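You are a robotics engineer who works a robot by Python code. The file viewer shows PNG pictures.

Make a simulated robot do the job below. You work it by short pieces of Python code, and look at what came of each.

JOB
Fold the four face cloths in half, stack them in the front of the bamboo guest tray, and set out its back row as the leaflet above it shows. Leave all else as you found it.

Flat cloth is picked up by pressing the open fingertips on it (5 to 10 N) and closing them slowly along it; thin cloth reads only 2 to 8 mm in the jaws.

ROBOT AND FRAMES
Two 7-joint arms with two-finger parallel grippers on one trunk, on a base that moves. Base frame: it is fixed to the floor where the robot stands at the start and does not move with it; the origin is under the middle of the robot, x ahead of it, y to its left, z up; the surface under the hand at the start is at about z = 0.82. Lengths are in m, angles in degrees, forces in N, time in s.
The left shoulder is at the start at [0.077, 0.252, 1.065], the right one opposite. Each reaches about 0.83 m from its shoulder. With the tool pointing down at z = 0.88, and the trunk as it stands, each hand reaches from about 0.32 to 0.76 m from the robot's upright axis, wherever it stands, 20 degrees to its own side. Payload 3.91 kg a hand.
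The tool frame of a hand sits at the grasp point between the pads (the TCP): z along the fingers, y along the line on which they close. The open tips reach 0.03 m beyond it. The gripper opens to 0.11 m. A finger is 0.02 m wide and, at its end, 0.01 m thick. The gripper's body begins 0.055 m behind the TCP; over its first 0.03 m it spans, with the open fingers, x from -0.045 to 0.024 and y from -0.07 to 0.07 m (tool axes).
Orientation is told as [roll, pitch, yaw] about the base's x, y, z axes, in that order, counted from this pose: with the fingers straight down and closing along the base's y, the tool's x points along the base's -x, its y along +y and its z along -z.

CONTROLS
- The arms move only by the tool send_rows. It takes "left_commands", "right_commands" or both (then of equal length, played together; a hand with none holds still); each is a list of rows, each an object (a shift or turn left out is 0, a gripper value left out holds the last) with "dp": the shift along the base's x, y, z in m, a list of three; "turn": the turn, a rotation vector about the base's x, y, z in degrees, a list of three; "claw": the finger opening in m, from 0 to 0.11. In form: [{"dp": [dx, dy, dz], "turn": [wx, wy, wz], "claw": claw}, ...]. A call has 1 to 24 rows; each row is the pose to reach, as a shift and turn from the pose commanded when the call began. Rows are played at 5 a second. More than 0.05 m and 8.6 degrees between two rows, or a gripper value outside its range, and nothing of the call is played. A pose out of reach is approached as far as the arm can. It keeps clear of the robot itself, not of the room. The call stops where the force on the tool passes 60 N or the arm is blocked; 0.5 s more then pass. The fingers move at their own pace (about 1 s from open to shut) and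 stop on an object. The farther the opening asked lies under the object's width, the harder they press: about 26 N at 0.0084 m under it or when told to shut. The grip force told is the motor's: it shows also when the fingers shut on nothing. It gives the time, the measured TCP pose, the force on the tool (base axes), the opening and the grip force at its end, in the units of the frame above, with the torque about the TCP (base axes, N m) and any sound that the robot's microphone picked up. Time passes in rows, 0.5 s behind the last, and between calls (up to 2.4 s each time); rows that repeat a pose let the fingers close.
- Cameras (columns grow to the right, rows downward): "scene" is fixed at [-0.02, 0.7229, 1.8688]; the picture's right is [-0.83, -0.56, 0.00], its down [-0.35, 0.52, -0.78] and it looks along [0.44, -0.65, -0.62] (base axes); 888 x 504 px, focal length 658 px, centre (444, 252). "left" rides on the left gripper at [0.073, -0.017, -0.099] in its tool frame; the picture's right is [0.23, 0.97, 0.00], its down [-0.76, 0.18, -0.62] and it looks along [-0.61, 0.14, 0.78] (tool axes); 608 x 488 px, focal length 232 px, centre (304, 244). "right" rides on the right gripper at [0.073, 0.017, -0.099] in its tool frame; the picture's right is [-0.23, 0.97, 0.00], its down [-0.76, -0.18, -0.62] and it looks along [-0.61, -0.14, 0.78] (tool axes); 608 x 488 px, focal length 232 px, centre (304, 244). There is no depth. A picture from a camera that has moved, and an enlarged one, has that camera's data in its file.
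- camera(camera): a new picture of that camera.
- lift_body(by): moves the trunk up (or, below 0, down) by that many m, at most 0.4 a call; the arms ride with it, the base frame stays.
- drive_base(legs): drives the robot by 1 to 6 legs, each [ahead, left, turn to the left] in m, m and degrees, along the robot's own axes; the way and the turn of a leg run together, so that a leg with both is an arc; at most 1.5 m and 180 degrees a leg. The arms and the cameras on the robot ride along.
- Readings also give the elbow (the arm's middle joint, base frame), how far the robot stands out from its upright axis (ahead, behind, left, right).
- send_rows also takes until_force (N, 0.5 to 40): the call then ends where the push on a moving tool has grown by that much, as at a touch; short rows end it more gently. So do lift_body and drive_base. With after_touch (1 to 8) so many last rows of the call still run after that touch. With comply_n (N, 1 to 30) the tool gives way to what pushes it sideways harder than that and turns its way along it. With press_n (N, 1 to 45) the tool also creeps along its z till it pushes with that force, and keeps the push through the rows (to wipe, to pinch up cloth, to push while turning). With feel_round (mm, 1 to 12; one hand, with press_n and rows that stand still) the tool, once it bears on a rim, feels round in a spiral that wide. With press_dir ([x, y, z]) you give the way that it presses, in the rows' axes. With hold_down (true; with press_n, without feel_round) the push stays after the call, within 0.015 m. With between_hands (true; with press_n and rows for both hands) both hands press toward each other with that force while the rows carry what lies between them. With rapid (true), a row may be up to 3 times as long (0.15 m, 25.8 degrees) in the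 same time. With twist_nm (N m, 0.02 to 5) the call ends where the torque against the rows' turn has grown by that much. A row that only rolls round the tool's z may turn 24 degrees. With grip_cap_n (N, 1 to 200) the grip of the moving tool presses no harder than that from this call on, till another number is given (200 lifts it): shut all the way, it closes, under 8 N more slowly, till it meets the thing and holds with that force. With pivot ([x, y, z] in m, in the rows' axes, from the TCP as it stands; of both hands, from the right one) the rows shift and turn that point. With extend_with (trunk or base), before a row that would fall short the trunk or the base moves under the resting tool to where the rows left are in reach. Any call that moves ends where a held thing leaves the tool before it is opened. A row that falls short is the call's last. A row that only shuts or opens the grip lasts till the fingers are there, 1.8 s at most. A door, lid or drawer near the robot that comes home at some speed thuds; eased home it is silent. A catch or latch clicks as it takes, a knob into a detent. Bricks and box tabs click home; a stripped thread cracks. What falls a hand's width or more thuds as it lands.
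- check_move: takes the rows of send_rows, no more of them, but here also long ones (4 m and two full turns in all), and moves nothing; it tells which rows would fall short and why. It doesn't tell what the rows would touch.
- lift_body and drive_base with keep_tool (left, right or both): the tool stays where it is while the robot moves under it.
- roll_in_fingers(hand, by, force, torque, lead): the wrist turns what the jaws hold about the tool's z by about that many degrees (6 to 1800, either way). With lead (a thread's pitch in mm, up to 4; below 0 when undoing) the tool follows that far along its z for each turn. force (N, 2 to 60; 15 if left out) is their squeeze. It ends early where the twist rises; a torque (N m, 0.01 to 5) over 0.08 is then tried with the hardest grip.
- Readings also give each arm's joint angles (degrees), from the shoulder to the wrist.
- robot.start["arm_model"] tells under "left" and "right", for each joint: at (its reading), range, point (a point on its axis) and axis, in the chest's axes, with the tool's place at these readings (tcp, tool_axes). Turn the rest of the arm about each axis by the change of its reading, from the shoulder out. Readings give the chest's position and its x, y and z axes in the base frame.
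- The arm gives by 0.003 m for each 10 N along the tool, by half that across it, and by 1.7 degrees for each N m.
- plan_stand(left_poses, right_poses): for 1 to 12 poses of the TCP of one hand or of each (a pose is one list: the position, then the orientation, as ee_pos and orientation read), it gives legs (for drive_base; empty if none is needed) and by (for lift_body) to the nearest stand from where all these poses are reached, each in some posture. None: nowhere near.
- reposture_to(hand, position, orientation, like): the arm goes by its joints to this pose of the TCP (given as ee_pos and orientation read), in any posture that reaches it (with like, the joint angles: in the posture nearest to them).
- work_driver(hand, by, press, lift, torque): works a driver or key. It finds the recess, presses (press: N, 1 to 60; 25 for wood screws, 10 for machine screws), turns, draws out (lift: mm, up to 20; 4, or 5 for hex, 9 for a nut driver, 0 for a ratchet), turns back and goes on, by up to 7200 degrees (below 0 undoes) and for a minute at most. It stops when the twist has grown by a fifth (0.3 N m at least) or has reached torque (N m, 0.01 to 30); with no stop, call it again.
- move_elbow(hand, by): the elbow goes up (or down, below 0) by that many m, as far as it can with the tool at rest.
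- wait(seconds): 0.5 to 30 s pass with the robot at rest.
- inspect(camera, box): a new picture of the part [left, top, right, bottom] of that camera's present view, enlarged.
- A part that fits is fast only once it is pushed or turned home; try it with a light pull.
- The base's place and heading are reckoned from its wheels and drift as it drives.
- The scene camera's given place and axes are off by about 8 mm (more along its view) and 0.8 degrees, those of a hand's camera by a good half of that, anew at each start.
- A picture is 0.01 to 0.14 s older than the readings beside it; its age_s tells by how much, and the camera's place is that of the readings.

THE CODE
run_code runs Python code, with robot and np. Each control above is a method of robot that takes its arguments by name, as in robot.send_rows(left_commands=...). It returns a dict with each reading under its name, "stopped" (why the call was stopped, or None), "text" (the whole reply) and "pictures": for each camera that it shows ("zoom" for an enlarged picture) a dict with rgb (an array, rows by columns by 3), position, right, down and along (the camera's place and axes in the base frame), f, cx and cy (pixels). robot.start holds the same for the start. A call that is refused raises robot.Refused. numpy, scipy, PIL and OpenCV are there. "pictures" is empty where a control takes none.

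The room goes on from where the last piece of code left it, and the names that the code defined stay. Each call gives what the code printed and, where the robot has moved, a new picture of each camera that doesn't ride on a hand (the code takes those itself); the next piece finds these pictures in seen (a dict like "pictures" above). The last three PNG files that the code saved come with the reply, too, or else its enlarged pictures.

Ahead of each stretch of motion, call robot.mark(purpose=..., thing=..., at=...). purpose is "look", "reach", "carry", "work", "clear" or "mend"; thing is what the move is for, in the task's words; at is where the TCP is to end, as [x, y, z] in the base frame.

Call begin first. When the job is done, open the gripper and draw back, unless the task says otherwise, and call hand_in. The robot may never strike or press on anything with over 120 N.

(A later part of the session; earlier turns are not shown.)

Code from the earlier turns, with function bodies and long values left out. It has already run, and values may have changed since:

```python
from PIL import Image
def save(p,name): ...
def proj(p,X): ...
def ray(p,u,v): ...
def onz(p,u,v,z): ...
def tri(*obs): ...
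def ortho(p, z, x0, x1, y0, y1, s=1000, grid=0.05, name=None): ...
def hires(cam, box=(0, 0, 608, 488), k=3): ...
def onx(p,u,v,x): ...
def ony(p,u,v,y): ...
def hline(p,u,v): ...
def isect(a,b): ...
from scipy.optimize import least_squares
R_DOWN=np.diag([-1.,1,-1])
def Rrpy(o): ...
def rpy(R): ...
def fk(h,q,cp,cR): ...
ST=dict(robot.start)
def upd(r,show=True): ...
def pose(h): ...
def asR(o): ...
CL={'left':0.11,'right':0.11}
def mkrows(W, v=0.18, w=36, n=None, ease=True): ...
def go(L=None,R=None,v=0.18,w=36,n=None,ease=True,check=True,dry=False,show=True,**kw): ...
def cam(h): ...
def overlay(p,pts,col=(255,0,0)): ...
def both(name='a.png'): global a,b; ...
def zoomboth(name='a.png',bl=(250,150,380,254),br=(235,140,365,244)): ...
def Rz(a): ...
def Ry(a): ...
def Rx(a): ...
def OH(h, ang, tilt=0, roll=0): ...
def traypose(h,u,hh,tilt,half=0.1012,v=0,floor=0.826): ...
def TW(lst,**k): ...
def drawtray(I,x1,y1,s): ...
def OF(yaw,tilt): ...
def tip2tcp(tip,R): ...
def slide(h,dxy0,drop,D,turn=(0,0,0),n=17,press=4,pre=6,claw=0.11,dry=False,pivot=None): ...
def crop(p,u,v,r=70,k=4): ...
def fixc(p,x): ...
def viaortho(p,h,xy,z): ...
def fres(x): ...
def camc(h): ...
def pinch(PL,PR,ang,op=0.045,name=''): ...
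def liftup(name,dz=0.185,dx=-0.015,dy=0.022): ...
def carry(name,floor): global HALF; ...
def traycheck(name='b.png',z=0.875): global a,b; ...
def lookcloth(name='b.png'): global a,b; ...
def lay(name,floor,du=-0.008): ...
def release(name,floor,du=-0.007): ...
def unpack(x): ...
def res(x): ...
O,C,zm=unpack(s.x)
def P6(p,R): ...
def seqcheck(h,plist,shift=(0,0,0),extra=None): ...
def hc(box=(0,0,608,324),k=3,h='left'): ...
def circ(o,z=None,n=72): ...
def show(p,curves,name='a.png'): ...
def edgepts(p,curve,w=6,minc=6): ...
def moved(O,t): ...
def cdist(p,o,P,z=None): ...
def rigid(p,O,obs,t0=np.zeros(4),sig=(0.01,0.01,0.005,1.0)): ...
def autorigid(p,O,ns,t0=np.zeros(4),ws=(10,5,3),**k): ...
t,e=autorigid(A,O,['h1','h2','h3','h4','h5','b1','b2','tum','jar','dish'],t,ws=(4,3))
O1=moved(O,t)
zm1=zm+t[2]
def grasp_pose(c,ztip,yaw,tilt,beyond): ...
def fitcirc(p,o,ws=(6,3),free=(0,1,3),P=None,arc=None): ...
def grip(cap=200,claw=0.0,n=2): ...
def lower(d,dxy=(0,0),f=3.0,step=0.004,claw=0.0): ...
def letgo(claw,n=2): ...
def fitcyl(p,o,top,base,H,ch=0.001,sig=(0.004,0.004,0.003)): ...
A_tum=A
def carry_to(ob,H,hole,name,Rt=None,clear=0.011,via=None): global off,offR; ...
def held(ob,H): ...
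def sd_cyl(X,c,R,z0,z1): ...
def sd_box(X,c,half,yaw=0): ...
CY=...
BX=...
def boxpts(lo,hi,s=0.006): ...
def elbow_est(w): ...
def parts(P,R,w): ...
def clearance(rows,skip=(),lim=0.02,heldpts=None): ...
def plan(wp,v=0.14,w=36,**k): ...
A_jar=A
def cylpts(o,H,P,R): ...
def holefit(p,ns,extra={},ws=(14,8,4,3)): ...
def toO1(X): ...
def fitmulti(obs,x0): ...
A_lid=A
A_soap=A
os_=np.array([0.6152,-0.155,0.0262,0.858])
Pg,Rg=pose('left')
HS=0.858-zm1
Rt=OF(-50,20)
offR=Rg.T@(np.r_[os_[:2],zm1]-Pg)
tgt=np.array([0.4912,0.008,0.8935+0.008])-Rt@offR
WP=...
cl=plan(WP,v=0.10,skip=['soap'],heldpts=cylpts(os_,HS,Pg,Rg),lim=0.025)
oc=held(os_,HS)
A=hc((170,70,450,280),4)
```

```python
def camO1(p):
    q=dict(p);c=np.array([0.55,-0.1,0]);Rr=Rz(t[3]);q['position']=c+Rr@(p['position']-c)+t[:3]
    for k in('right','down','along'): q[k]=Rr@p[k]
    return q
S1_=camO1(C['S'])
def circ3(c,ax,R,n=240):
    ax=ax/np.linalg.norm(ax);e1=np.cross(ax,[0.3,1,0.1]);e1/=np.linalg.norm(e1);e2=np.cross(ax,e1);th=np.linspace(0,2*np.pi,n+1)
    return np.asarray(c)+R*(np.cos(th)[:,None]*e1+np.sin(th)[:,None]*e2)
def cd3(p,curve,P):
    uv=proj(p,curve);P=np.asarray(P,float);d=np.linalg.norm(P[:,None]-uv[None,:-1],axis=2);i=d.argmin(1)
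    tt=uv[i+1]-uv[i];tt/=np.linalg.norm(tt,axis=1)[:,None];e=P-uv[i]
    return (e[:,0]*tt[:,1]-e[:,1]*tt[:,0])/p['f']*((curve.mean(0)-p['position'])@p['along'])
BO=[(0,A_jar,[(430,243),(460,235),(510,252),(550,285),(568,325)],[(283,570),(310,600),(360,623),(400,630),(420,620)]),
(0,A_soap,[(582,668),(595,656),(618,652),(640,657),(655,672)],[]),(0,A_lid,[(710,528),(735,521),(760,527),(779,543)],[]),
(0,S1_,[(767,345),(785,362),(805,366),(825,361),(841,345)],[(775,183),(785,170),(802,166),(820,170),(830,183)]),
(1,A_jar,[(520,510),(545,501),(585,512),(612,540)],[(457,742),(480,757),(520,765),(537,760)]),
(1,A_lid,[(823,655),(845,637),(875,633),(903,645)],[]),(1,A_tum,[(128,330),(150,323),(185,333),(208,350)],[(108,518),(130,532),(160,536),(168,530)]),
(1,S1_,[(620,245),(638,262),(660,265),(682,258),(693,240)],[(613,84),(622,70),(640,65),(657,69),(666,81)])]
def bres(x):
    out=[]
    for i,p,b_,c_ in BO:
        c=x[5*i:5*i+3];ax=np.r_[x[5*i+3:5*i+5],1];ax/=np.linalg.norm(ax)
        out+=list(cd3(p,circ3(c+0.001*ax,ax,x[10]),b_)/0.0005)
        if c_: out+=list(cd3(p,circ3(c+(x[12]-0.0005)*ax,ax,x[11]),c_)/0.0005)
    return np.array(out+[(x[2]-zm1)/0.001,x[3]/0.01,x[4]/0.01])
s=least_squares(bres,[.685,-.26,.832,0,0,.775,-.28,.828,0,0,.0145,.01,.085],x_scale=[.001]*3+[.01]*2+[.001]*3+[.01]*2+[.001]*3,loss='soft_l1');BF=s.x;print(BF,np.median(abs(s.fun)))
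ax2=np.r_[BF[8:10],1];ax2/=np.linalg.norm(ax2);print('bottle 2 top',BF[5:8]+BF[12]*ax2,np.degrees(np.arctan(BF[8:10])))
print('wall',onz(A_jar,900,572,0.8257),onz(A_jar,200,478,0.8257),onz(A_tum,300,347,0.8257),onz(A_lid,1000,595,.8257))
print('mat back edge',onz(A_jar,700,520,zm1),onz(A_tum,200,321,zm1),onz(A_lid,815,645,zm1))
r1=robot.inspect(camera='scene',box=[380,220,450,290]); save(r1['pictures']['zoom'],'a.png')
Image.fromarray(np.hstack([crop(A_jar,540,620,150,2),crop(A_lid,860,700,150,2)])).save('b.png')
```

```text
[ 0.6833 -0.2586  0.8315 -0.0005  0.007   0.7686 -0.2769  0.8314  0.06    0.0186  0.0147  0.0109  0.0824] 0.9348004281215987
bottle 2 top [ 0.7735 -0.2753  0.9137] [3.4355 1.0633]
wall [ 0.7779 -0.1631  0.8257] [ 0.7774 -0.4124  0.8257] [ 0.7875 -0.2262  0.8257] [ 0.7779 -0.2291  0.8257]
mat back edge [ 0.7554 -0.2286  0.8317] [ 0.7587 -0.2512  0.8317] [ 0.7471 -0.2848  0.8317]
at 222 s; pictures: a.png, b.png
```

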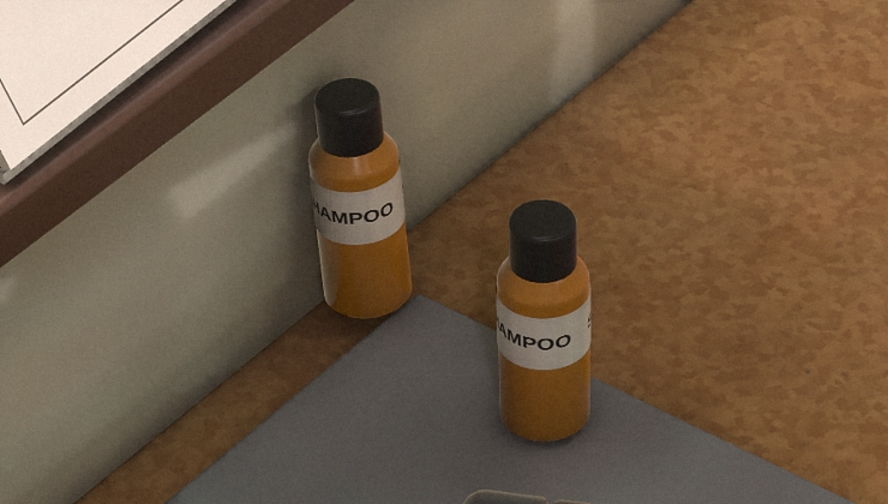

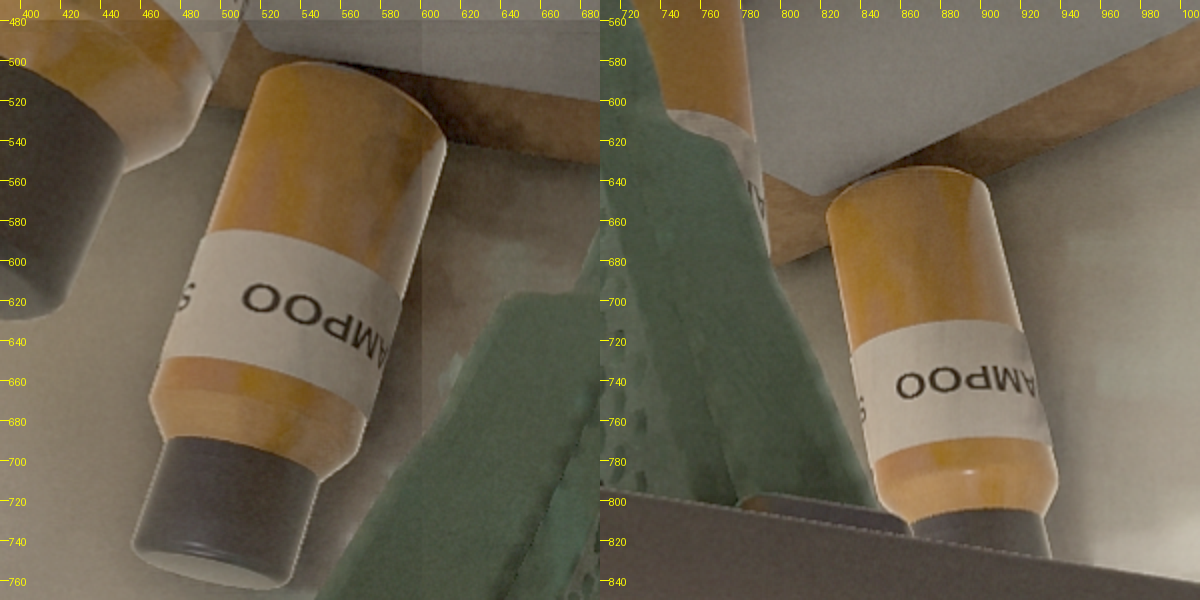

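```python
del CY['soap'];CY['bot1']=(BF[:2],.0147,.83,.914);CY['bot2']=((0.771,-0.276),.016,.83,.914)
base=np.array(ST['robot x, y, heading']);print(base)
def GP(c,z,yaw,tilt,b=0): return P6(*grasp_pose(c,z,yaw,tilt,b))
Q={'b1pick':GP(BF[:2],0.90,-25,42,0.003),'h4':GP(O1['h4'],0.955,-20,42),'b2pick':GP((0.773,-0.2755),0.901,-3,42),'over':GP((0.50,-0.265),1.0,-15,45),'h5':GP(O1['h5'],0.955,-20,45),'h5lo':GP(O1['h5'],0.933,-20,45),
'brA':P6([0.63,-0.015,0.86],Rx(-25)@Rz(88)@R_DOWN),'B1':P6([0.467,-0.262,1.0],OF(-20,65)),'B1lo':P6([0.467,-0.262,0.955],OF(-20,65)),'B2':P6([0.414,-0.255,1.0],OF(-20,65)),'B2lo':P6([0.414,-0.255,0.955],OF(-20,65))}
up=P6([0.49,0.0,1.0],OF(-40,25))
for sh in[(0,0,0),(0.03,-0.01,0),(0.045,-0.01,0),(0.02,-0.04,0),(-0.05,0,0)]:
    print('shift',sh)
    for grp in(['b1pick','h4'],['b1pick','b2pick'],['over','h5','h5lo'],['brA'],['B1','B1lo'],['B2','B2lo']):
        print('  ',grp,seqcheck('left',[up]+[Q[k] for k in grp],np.array(sh))[:230])
```

```text
[-0.0095 -0.1841 -0.5   ]
shift (0, 0, 0)
   ['b1pick', 'h4'] every row is in reach
   ['b1pick', 'b2pick'] left hand would fall short: row 3 (row 3: the arm would meet the robot's body; short by 0.015 m and 4.0 degrees; no clear posture reaches the last pose from here; it does with the base 0.1 m ahead and 0.0 to the left; it does with
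   ['over', 'h5', 'h5lo'] every row is in reach
   ['brA'] every row is in reach
   ['B1', 'B1lo'] every row is in reach
   ['B2', 'B2lo'] every row is in reach
shift (0.03, -0.01, 0)
   ['b1pick', 'h4'] every row is in reach
   ['b1pick', 'b2pick'] every row is in reach
   ['over', 'h5', 'h5lo'] every row is in reach
   ['brA'] every row is in reach
   ['B1', 'B1lo'] every row is in reach
   ['B2', 'B2lo'] left hand would fall short: row 2 (row 2: the arm would meet the robot's body; short by 0.03 m and 5.0 degrees; another posture of the arm reaches the last pose; with extend_with the robot looks for a place from which the rows are
shift (0.045, -0.01, 0)
   ['b1pick', 'h4'] every row is in reach
   ['b1pick', 'b2pick'] every row is in reach
   ['over', 'h5', 'h5lo'] every row is in reach
   ['brA'] every row is in reach
   ['B1', 'B1lo'] every row is in reach
   ['B2', 'B2lo'] left hand would fall short: row 2, 3 (row 2: the arm would meet the robot's body; short by 0.07 m and 11.0 degrees; another posture of the arm reaches the last pose; with extend_with the robot looks for a place from which the rows
shift (0.02, -0.04, 0)
   ['b1pick', 'h4'] every row is in reach
   ['b1pick', 'b2pick'] every row is in reach
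   ['over', 'h5', 'h5lo'] every row is in reach
   ['brA'] every row is in reach
   ['B1', 'B1lo'] every row is in reach
   ['B2', 'B2lo'] every row is in reach
shift (-0.05, 0, 0)
   ['b1pick', 'h4'] every row is in reach
   ['b1pick', 'b2pick'] left hand would fall short: row 3 (row 3: the arm is stretched; short by 0.048 m and 12.0 degrees; no clear posture reaches the last pose from here; it does with the base 0.071 m ahead and -0.071 to the left; with extend_with the 
   ['over', 'h5', 'h5lo'] every row is in reach
   ['brA'] every row is in reach
   ['B1', 'B1lo'] every row is in reach
   ['B2', 'B2lo'] every row is in reach
at 222 s; pictures: scene
```

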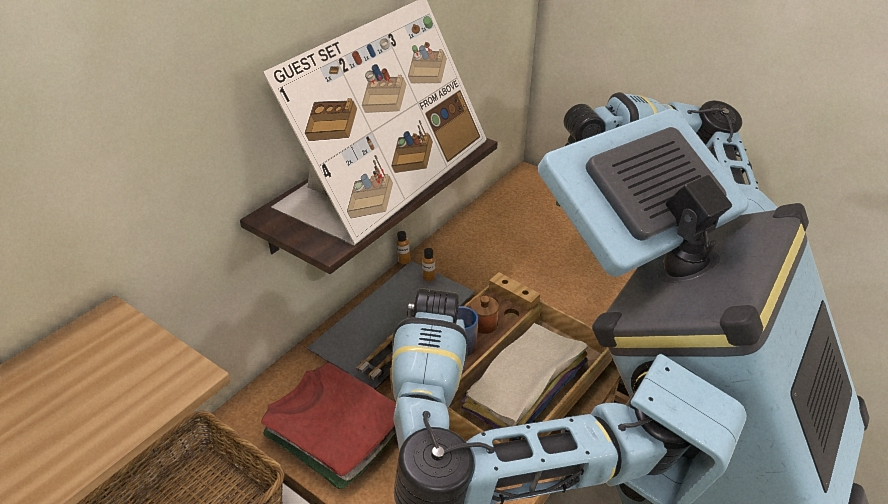

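```python
gb,Rb=grasp_pose(BF[:2],0.9005,-22,42,0.002);print(gb)
P,R=pose('left')
WP=[(P+[-0.005,0.006,0.045],R,0.056),([0.50,-0.06,1.005],OF(-38,28),0.05),([0.58,-0.19,0.985],OF(-25,40),0.042),(gb-0.035*Rb[:,2],Rb,0.04)]
cl=plan(WP+[(gb,Rb,0.04)],lim=0.03)
```

```text
[ 0.6665 -0.2518  0.9228]
CHECK 17 every row is in reach
close: [(('fing', 'bot1'), 0.0048, 16), (('fing', 'dish'), 0.006, 1), (('fing', 'tum'), 0.0122, 5), (('fing', 'tray'), 0.0185, 1), (('cam', 'knob'), 0.026, 14)]
at 222 s; pictures: scene
```

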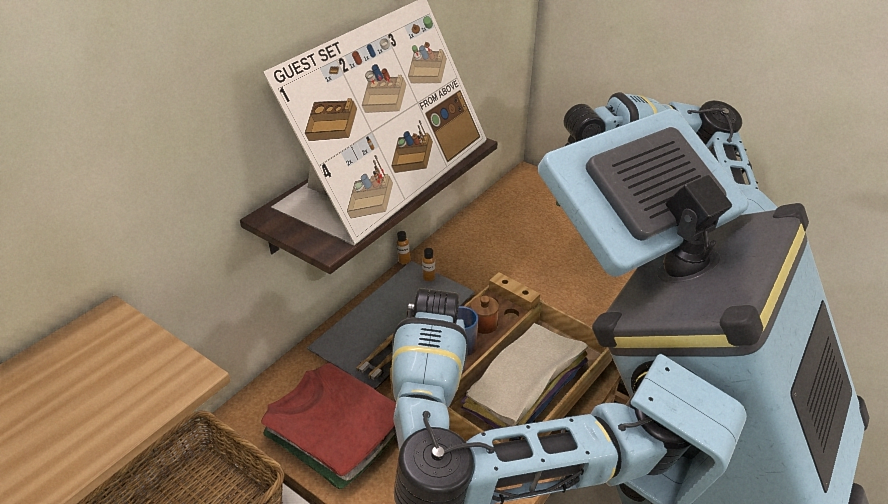

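```python
robot.mark(purpose='reach',thing='shampoo bottle',at=list(gb))
WP[0]=(P+[-0.005,0.008,0.052],R,0.056);WP[1]=([0.50,-0.06,1.01],OF(-38,28),0.05)
r=go(L=WP,v=0.13)
RB,RC,HB=BF[10],BF[11],BF[12]
def botcurves(c,ax):
    ax=np.asarray(ax,float)/np.linalg.norm(ax);return [circ3(c+0.001*ax,ax,RB,48),circ3(c+(HB-0.0005)*ax,ax,RC,48),circ3(c+(HB-0.018)*ax,ax,RC,48)]
A=hc((120,30,520,324),3);show(A,botcurves(BF[:3],[0,0,1])+botcurves(BF[5:8],ax2))
```

```text
t 225.6 stopped: None
  left [0.6453, -0.2424, 0.9486] [0.2, -41.8, -22.5] F [2.3, 0.7, -0.7] w 0.0403 0.0 elb [0.399, 0.0849, 1.1149] q [131.6, 9.5, -98.8, 80.6, 64.9, -59.3, 60.0]
  right [0.4501, -0.5005, 1.0035] [-0.1, 0.3, 85.0] F [-0.2, 0.2, 0.0] w 0.0488 0.0 elb [0.2299, -0.7128, 1.1568] q [-27.1, 120.9, 74.5, 110.9, 108.1, -95.2, -35.4]
  | ["left joints allow a turn about the tool's z of: [240.0, -160.0]"]
at 226 s; pictures: scene, a.png
```

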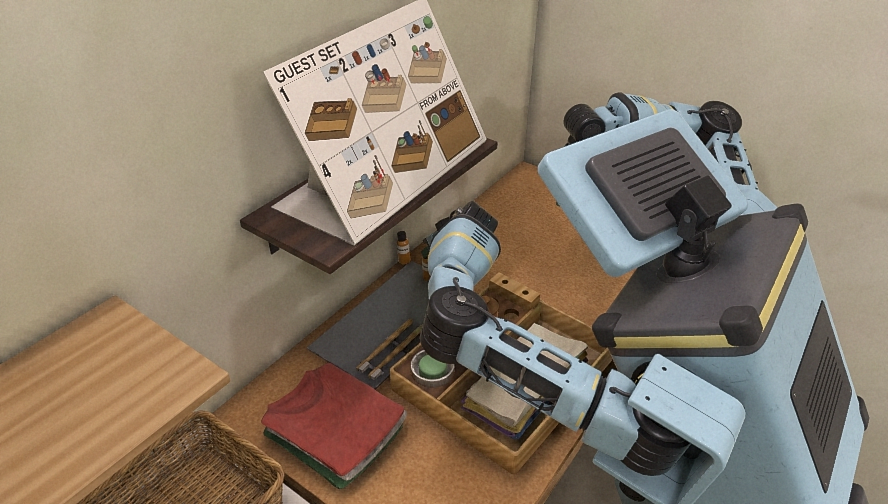

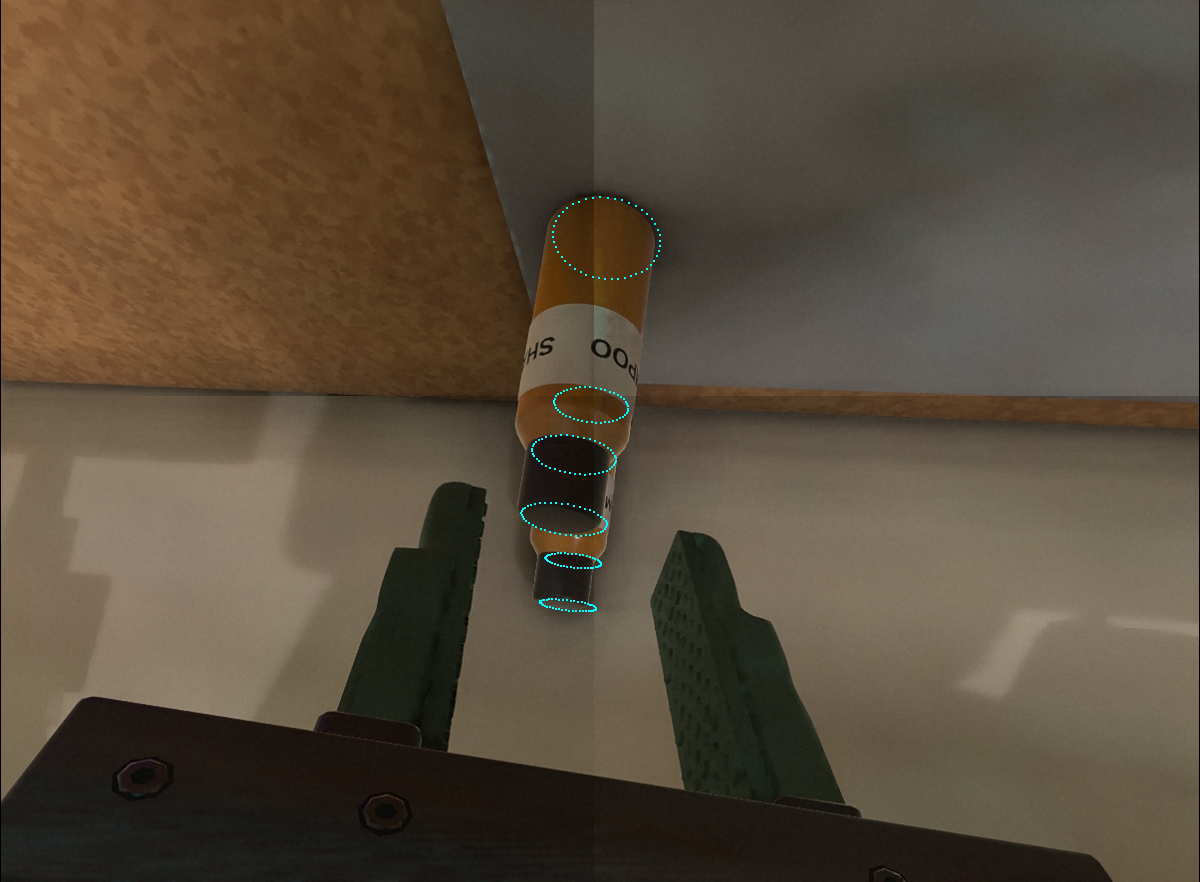

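```python
gb,Rb=grasp_pose(BF[:2]+np.array([-0.0002,-0.0005]),0.9005,-22,42,0.002)
r=go(L=[(gb,Rb,0.04)],v=0.07,show=False)
r=grip(15)
A=hc((220,70,400,270),5);show(A,botcurves(BF[:3]+[-0.0005,-0.0012,0],[0,0,1]))
```

```text
t 228.5 stopped: None
  left [0.666, -0.2532, 0.9231] [-0.2, -42.2, -21.7] F [2.7, 0.9, -0.4] w 0.0205 14.8 elb [0.4019, 0.0651, 1.0952] q [128.2, 6.2, -99.3, 73.6, 63.2, -56.4, 58.3]
  right [0.4501, -0.5005, 1.0035] [-0.1, 0.3, 85.0] F [-0.2, 0.2, 0.0] w 0.0488 0.2 elb [0.23, -0.7138, 1.1569] q [-27.1, 120.9, 74.5, 110.9, 108.1, -95.2, -35.4]
  | ["left joints allow a turn about the tool's z of: [230.0, -160.0]"]
at 229 s; pictures: scene, a.png
```

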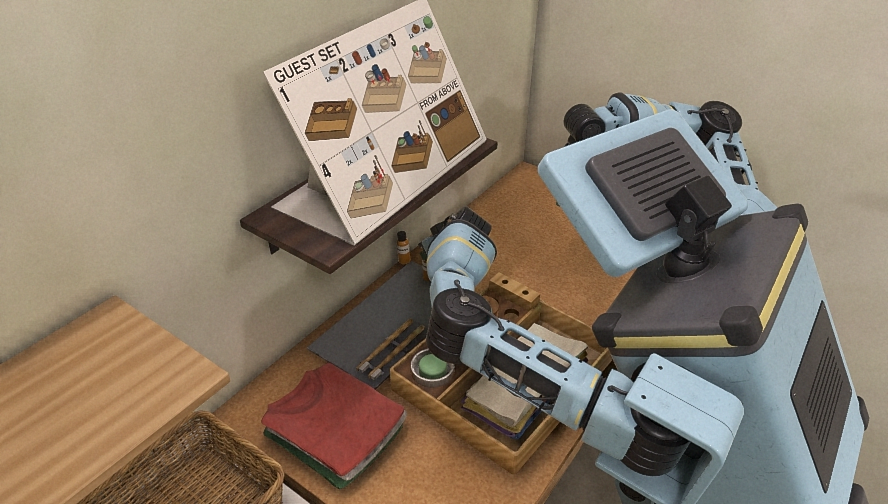

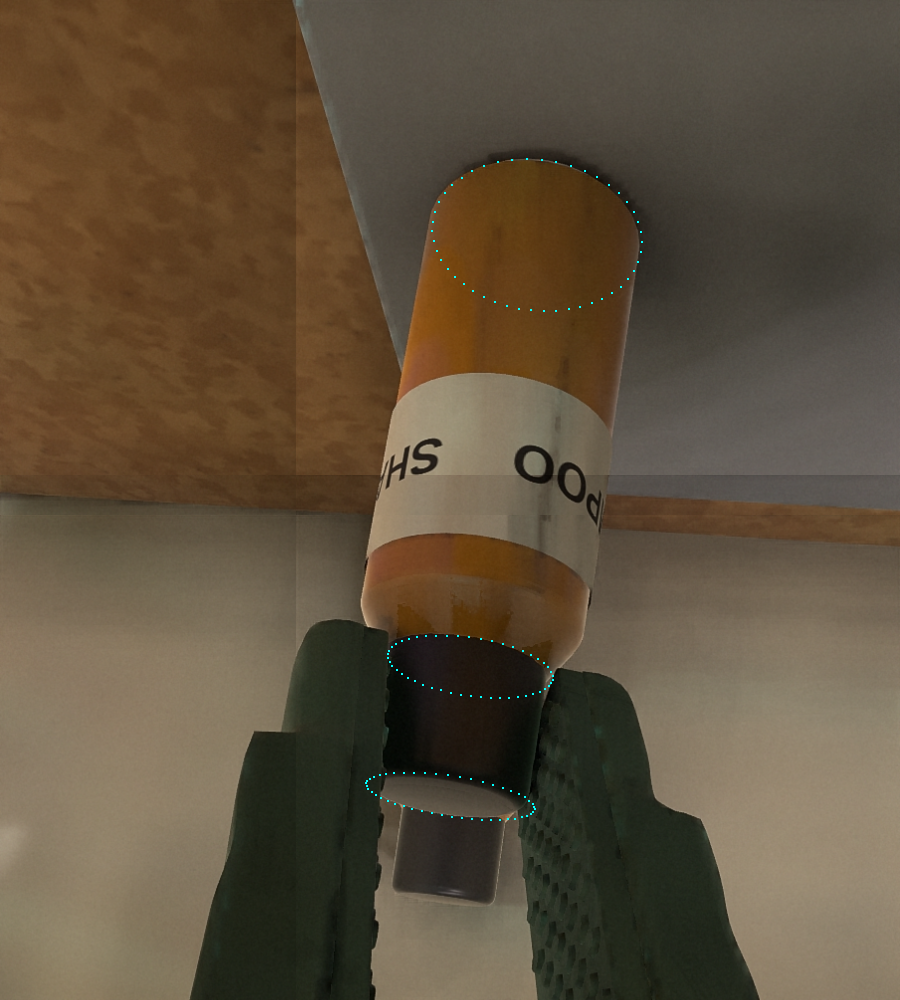

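```python
Pg,Rg=pose('left');ob=np.r_[BF[:2]+[-0.0005,-0.0012],RB,zm1+HB]
Rt=OF(-10,42);offR=Rg.T@(np.r_[ob[:2],zm1]-Pg)
tgt=np.r_[O1['h4'][:2]+[0,-0.001],0.8775+0.011]-Rt@offR;print(tgt)
WP=[(Pg+[-0.012,0.004,0.028],OF(-21,42),0),([0.575,-0.225,0.984],OF(-14,42),0),(tgt+[0.022,0,0.005],Rt,0),(tgt,Rt,0)]
cl=plan(WP,v=0.11,skip=['bot1'],heldpts=cylpts(ob,HB,Pg,Rg),lim=0.025)
assert min(v[0] for v in cl.values())>0.004
robot.mark(purpose='carry',thing='shampoo bottle',at=list(tgt-[0,0,0.025]))
r=go(L=WP,v=0.11)
A=hc((160,20,440,270),4);oc=held(ob,HB);print(oc)
show(A,botcurves(np.r_[oc[:2],oc[3]-HB],[0,0,1])+[circ(O1[n]) for n in('h4','h5','b1','b2')])
```

```text
[ 0.4748 -0.2189  0.9799]
CHECK 13 every row is in reach
close: [(('held', 'table'), 0.0058, 1), (('held', 'tray'), 0.0074, 13), (('held', 'block'), 0.0136, 13), (('held', 'lid'), 0.0232, 13), (('held', 'jar'), 0.0248, 13)]
t 231.5 stopped: None
  left [0.4746, -0.2184, 0.9798] [0.4, -42.1, -10.2] F [2.5, 1.1, -1.2] w 0.0205 15.2 elb [0.3839, 0.1059, 1.1679] q [141.0, 13.1, -97.0, 116.9, 63.1, -84.0, 98.4]
  right [0.4501, -0.5005, 1.0034] [-0.1, 0.3, 85.0] F [-0.1, -0.2, 0.0] w 0.0488 0.0 elb [0.23, -0.7141, 1.1581] q [-27.2, 120.9, 74.5, 110.9, 108.1, -95.1, -35.4]
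  | ["left joints allow a turn about the tool's z of: [280.0, -100.0]"]
[ 0.4924 -0.2206  0.0147  0.9708]
at 232 s; pictures: scene, a.png
```

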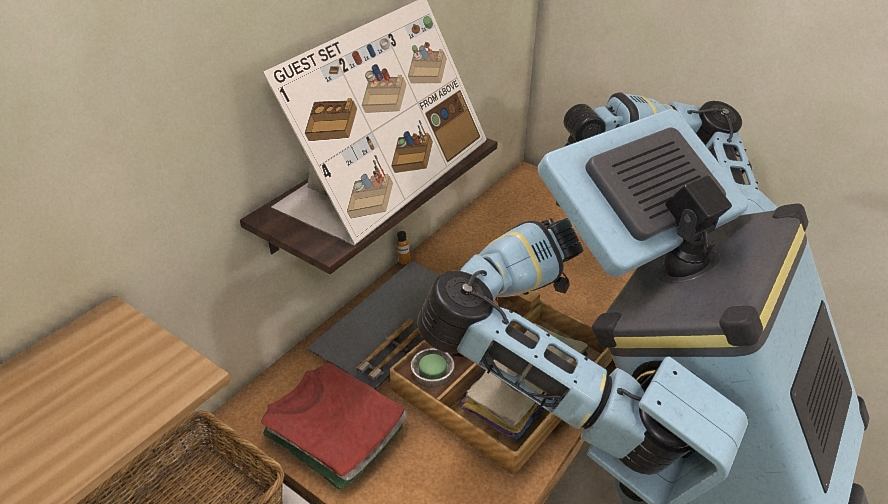

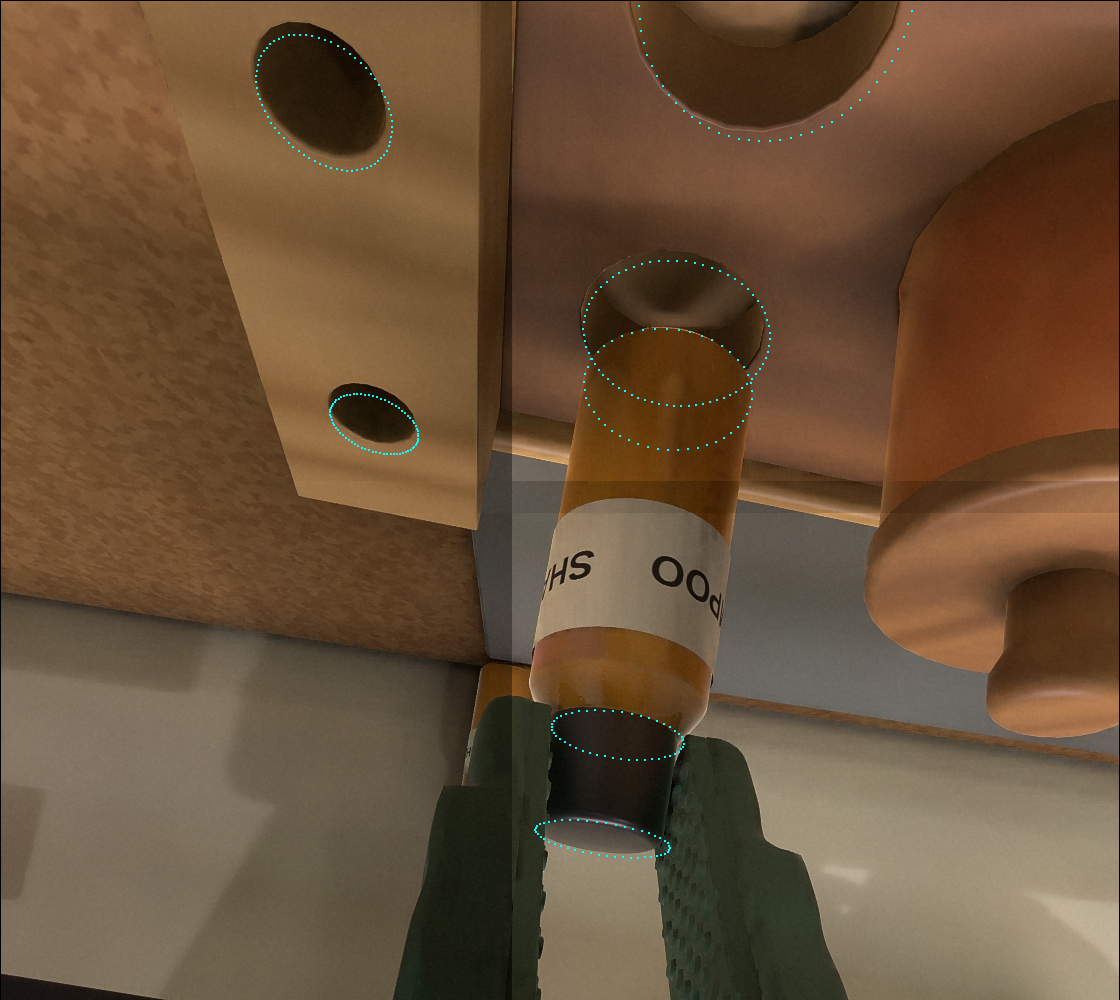

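```python
M4=holefit(A,['h5','b1','b2'],{'h4':[(579,315),(585,285),(605,263),(635,251),(670,249),(705,257),(738,276),(758,300),(764,330)]},ws=(18,10,4,3))
bb,e=fitcyl(A,np.r_[oc[:2],RB,oc[3]-HB+0.001],[(590,362),(610,340),(640,328),(670,327),(700,334),(730,352),(748,375)],[],0,sig=(0.002,0.002,0.0005));print(bb,M4['h4'])
d=M4['h4'][:2]-bb[:2];print(d)
assert np.linalg.norm(d)<0.003
r=lower(0.031,d)
A=hc((160,20,440,270),4);oc=held(ob,HB);print(oc,oc[3]-HB)
show(A,[circ(M4[n]) for n in('h4','h5','b1','b2')])
```

```text
hole shift [ 0.0006 -0.0011 -0.0029  0.1623] 0.6581695623052504
[ 0.4921 -0.2209  0.0147  0.8893] [ 0.4933 -0.2219  0.0165  0.8755]
[ 0.0012 -0.001 ]
t 233.6 stopped: stopped in row 8 (left hand): the force on the tool changed by as much as was asked; the commanded pose now lies on the row's line, as far along as the tool got
  left [0.4758, -0.2199, 0.9564] [0.3, -42.1, -10.1] F [2.4, 0.6, -1.3] w 0.0205 15.3 elb [0.389, 0.1028, 1.153] q [138.4, 12.6, -98.8, 117.1, 59.8, -83.6, 99.9]
  right [0.45, -0.5006, 1.0035] [-0.1, 0.3, 85.0] F [0.0, 0.1, 0.2] w 0.0488 0.0 elb [0.23, -0.7141, 1.1581] q [-27.2, 120.9, 74.5, 110.9, 108.1, -95.1, -35.4]
  | ["left joints allow a turn about the tool's z of: [280.0, -100.0]", "stopped in row 8 (left hand): the force on the tool changed by as much as was asked; the commanded pose now lies on the row's line, as far along as the tool got"]
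went down 0.0234 torque [-0.13, 0.11, -0.1]
[ 0.4935 -0.2222  0.0147  0.9474] 0.864994648048243
at 234 s; pictures: scene, a.png
```

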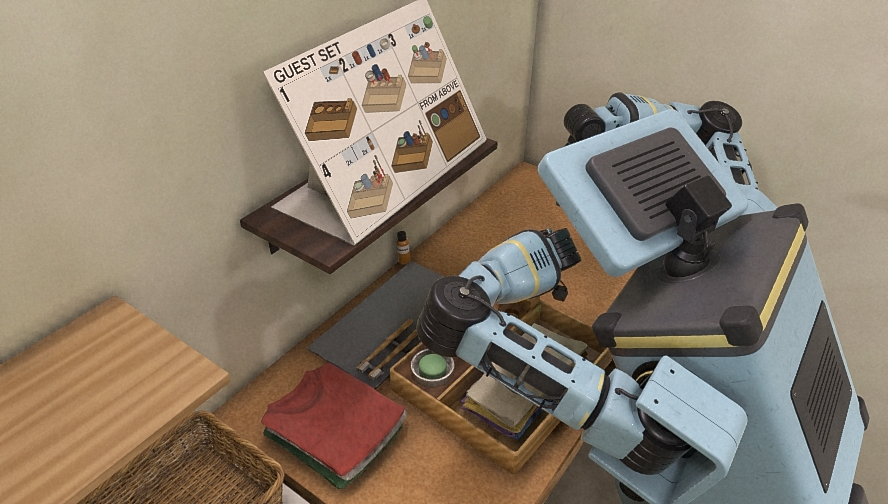

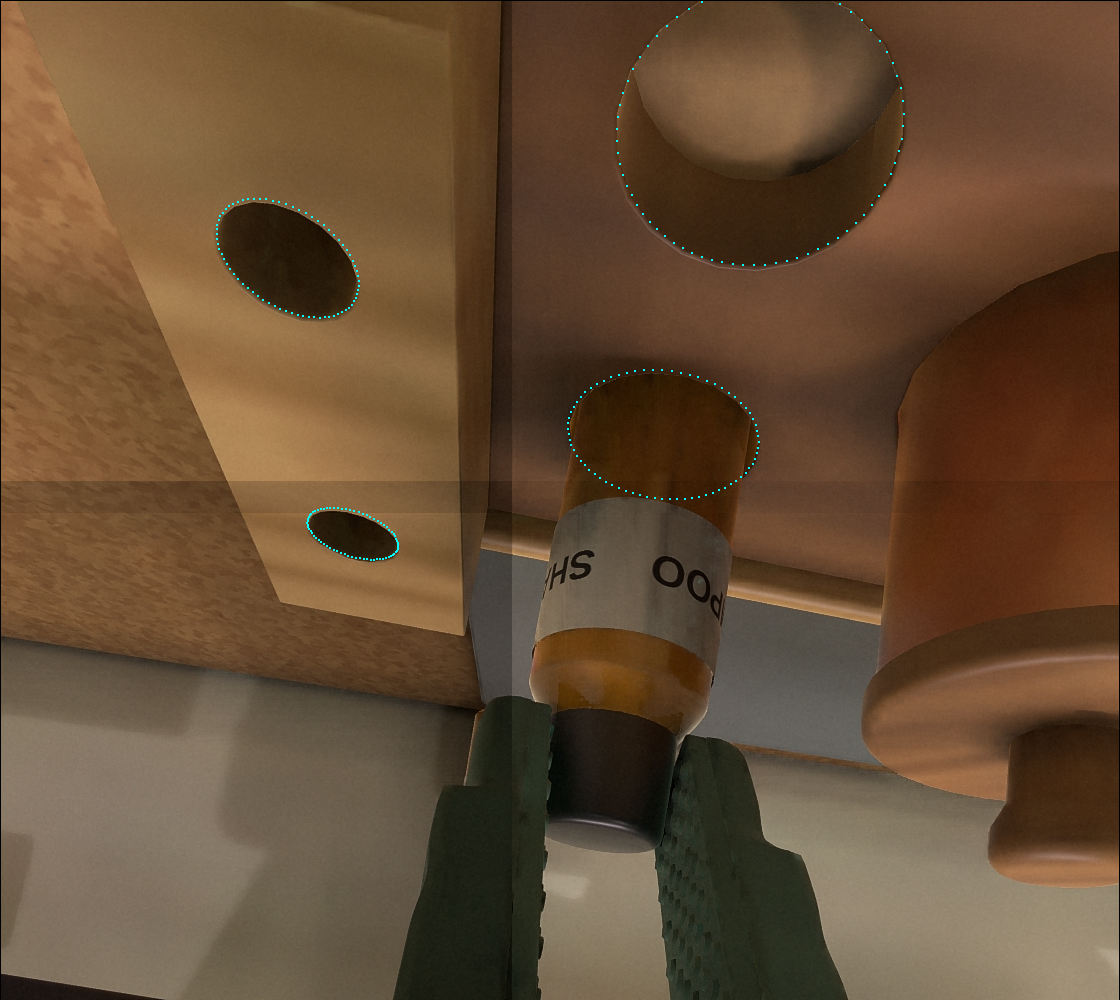

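```python
CY['bot1']=((0.4933,-0.222),.0147,.864,.948)
P,R=pose('left')
robot.mark(purpose='clear',thing='shampoo bottle',at=[0.47,-0.23,1.0])
letgo(0.031,1)
r=go(L=[(P-0.032*R[:,2]+[0,0,0.004],R,0.031),([0.465,-0.228,1.005],OF(-6,42),0.04)],v=0.10,show=False)
robot.mark(purpose='reach',thing='shampoo bottle at the wall',at=[0.753,-0.275,0.923])
r=upd(robot.drive_base(legs=[[0.033,-0.01,0]]));print(r['robot x, y, heading'],r['stands out'])
A=hc((60,0,540,324),3);show(A,[circ(M4[n]) for n in('h4','h5','b1','b2','h3')]+botcurves(BF[5:8],ax2))
```

```text
t 236.9 stopped: None
  left [0.498, -0.2385, 1.0052] [-0.1, -41.6, -5.9] F [2.9, 0.6, -1.2] w 0.0403 0.1 elb [0.4148, 0.0791, 1.178] q [142.3, 10.4, -93.0, 114.7, 67.2, -89.3, 100.6]
  right [0.4831, -0.5112, 1.0028] [0.0, 0.3, 85.0] F [0.2, -0.2, 0.4] w 0.0488 0.1 elb [0.2632, -0.7241, 1.1581] q [-27.2, 120.9, 74.5, 110.9, 108.1, -95.1, -35.4]
[0.0221, -0.1982, -0.9] [0.52, 0.31, 0.34, 0.6]
at 237 s; pictures: scene, a.png
```

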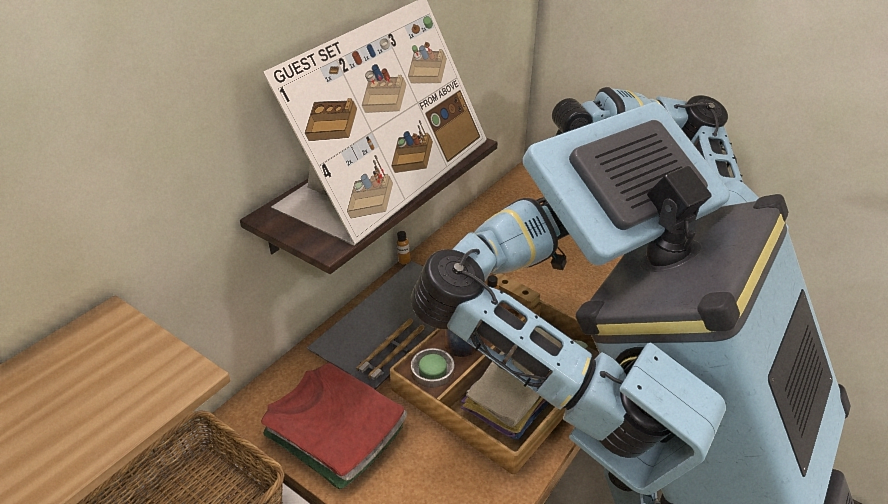

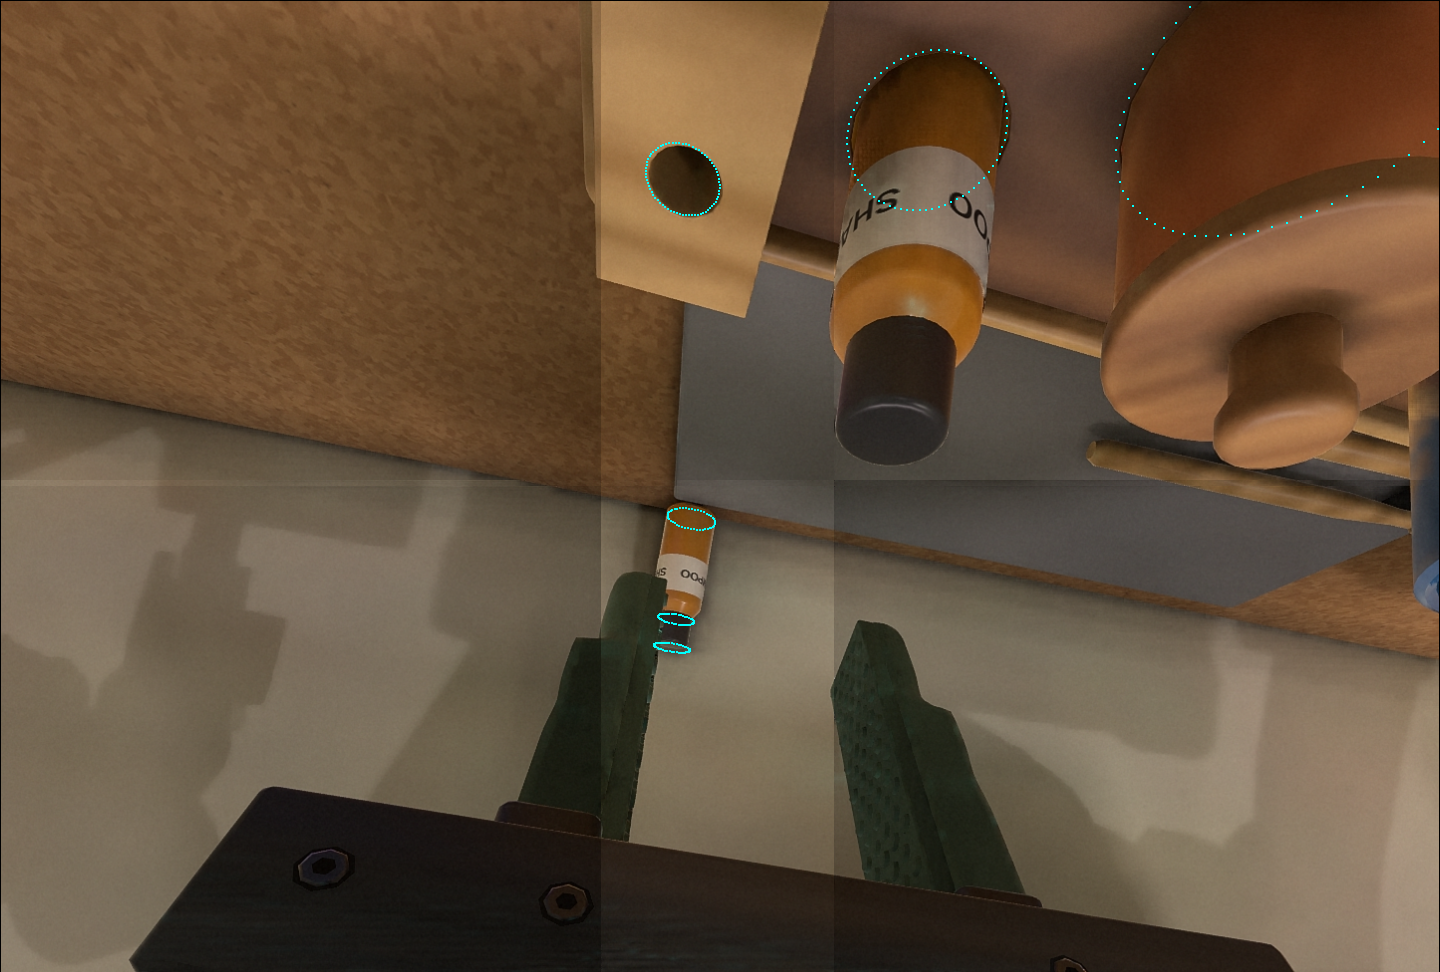

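```python
gb,Rb=grasp_pose((0.7725,-0.276),0.9005,-3,42,-0.001);print(gb)
BX['wall']=((0.8925,-0.1,1),(0.1,1,1),-2.2)
WP=[([0.58,-0.268,0.985],OF(-4,44),0.038),([0.66,-0.275,0.948],OF(-3,44),0.038),(gb+[-0.028,0.001,0.012],Rb,0.038)]
cl=plan(WP+[(gb,Rb,0.038)],v=0.11,lim=0.035)
```

```text
[ 0.7515 -0.2749  0.9228]
CHECK 15 every row is in reach
close: [(('fing', 'bot2'), 0.0029, 15), (('fing', 'wall'), 0.0063, 15), (('wrist', 'brk2'), 0.0124, 15), (('elbow', 'tum'), 0.0229, 15), (('body', 'brk2'), 0.0266, 14), (('fing', 'bot1'), 0.0288, 1), (('cam', 'bot1'), 0.0329, 9)]
at 237 s; pictures: scene
```

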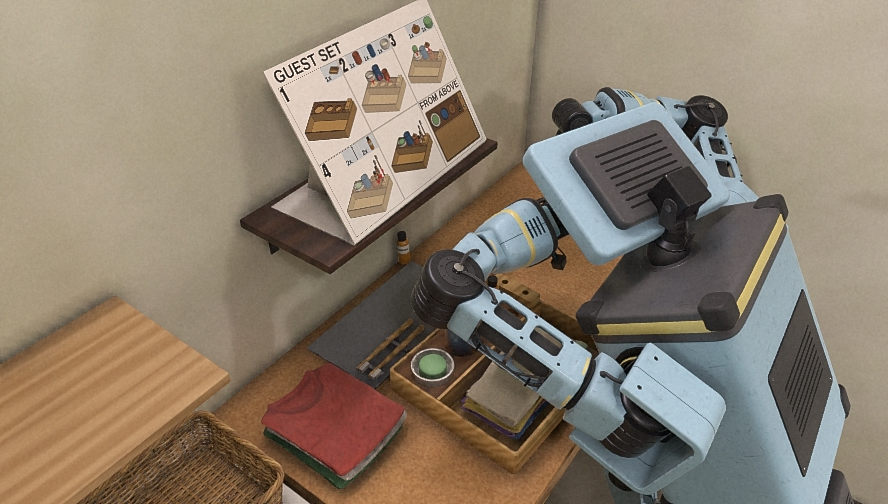

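```python
r=go(L=WP,v=0.11)
A=hc((200,60,420,290),5);show(A,botcurves(BF[5:8],ax2))
```

```text
t 240.2 stopped: None
  left [0.722, -0.2738, 0.9354] [-0.3, -42.3, -3.0] F [2.5, 0.8, -1.2] w 0.0373 0.3 elb [0.429, -0.0059, 1.0962] q [128.2, -4.3, -98.8, 58.7, 60.8, -66.4, 70.0]
  right [0.4822, -0.5112, 1.0035] [-0.1, 0.3, 85.0] F [-0.1, 0.1, 0.3] w 0.0488 0.1 elb [0.2632, -0.7241, 1.1581] q [-27.2, 120.9, 74.4, 110.9, 108.1, -95.1, -35.4]
  | ["left joints allow a turn about the tool's z of: [240.0, -130.0]"]
at 240 s; pictures: scene, a.png
```

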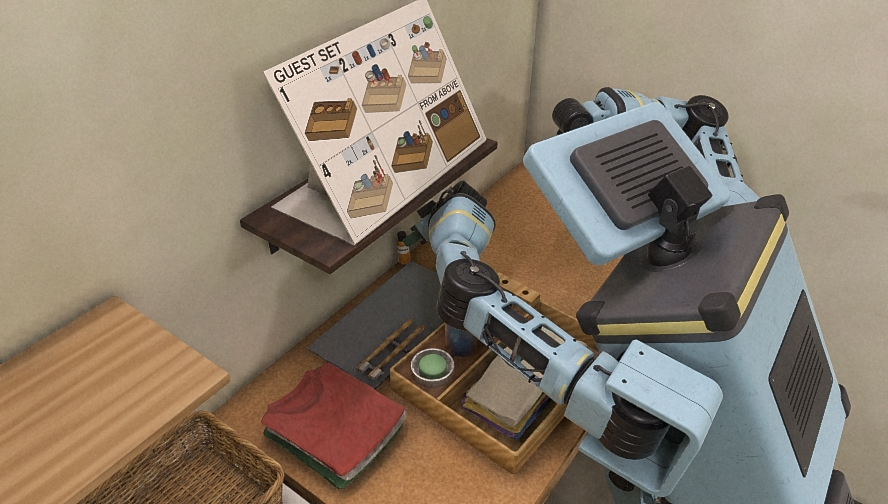

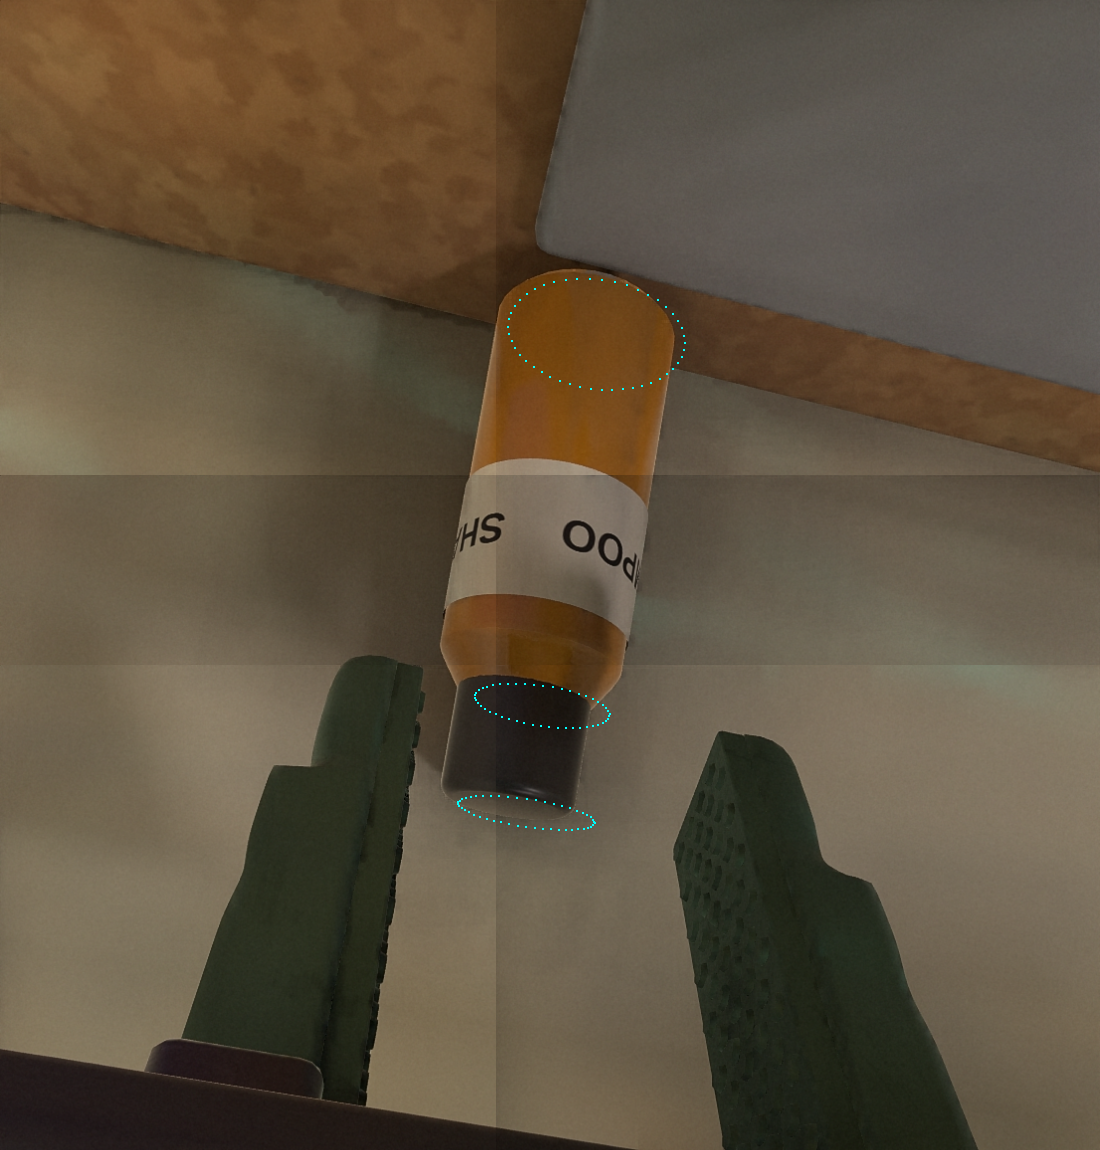

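```python
A_b2=A
gb,Rb=grasp_pose((0.7727,-0.278),0.8992,-3,42,0.0)
r=go(L=[(gb,Rb,0.038)],v=0.04,until_force=3)
r=grip(15)
A=hc((220,70,400,270),5)
c2=BF[5:8]+[0,-0.0017,-0.0015];axx=np.array([0.06,0.003,1]);show(A,botcurves(c2,axx))
```

```text
t 242.1 stopped: None
  left [0.7534, -0.2762, 0.9211] [0.2, -42.1, -3.3] F [2.4, 1.0, -1.6] w 0.0373 0.0 elb [0.4229, -0.0379, 1.078] q [125.1, -9.9, -97.9, 44.0, 61.9, -62.2, 61.4]
  right [0.4823, -0.5111, 1.0035] [-0.1, 0.3, 85.0] F [-0.1, 0.0, 0.3] w 0.0488 0.1 elb [0.2632, -0.7241, 1.1581] q [-27.2, 120.9, 74.4, 110.9, 108.1, -95.1, -35.4]
  | ["left joints allow a turn about the tool's z of: [230.0, -120.0]"]
t 243.5 stopped: None
  left [0.7534, -0.2763, 0.9211] [0.2, -42.1, -2.9] F [2.6, 1.0, -1.4] w 0.0205 15.3 elb [0.4229, -0.039, 1.077] q [125.1, -10.1, -97.9, 43.8, 61.8, -62.4, 61.7]
  right [0.4823, -0.5112, 1.0035] [-0.1, 0.3, 85.0] F [0.1, 0.1, 0.2] w 0.0488 0.1 elb [0.2632, -0.7241, 1.1581] q [-27.2, 120.9, 74.4, 110.9, 108.1, -95.1, -35.4]
  | ["left joints allow a turn about the tool's z of: [230.0, -120.0]"]
at 244 s; pictures: scene, a.png
```

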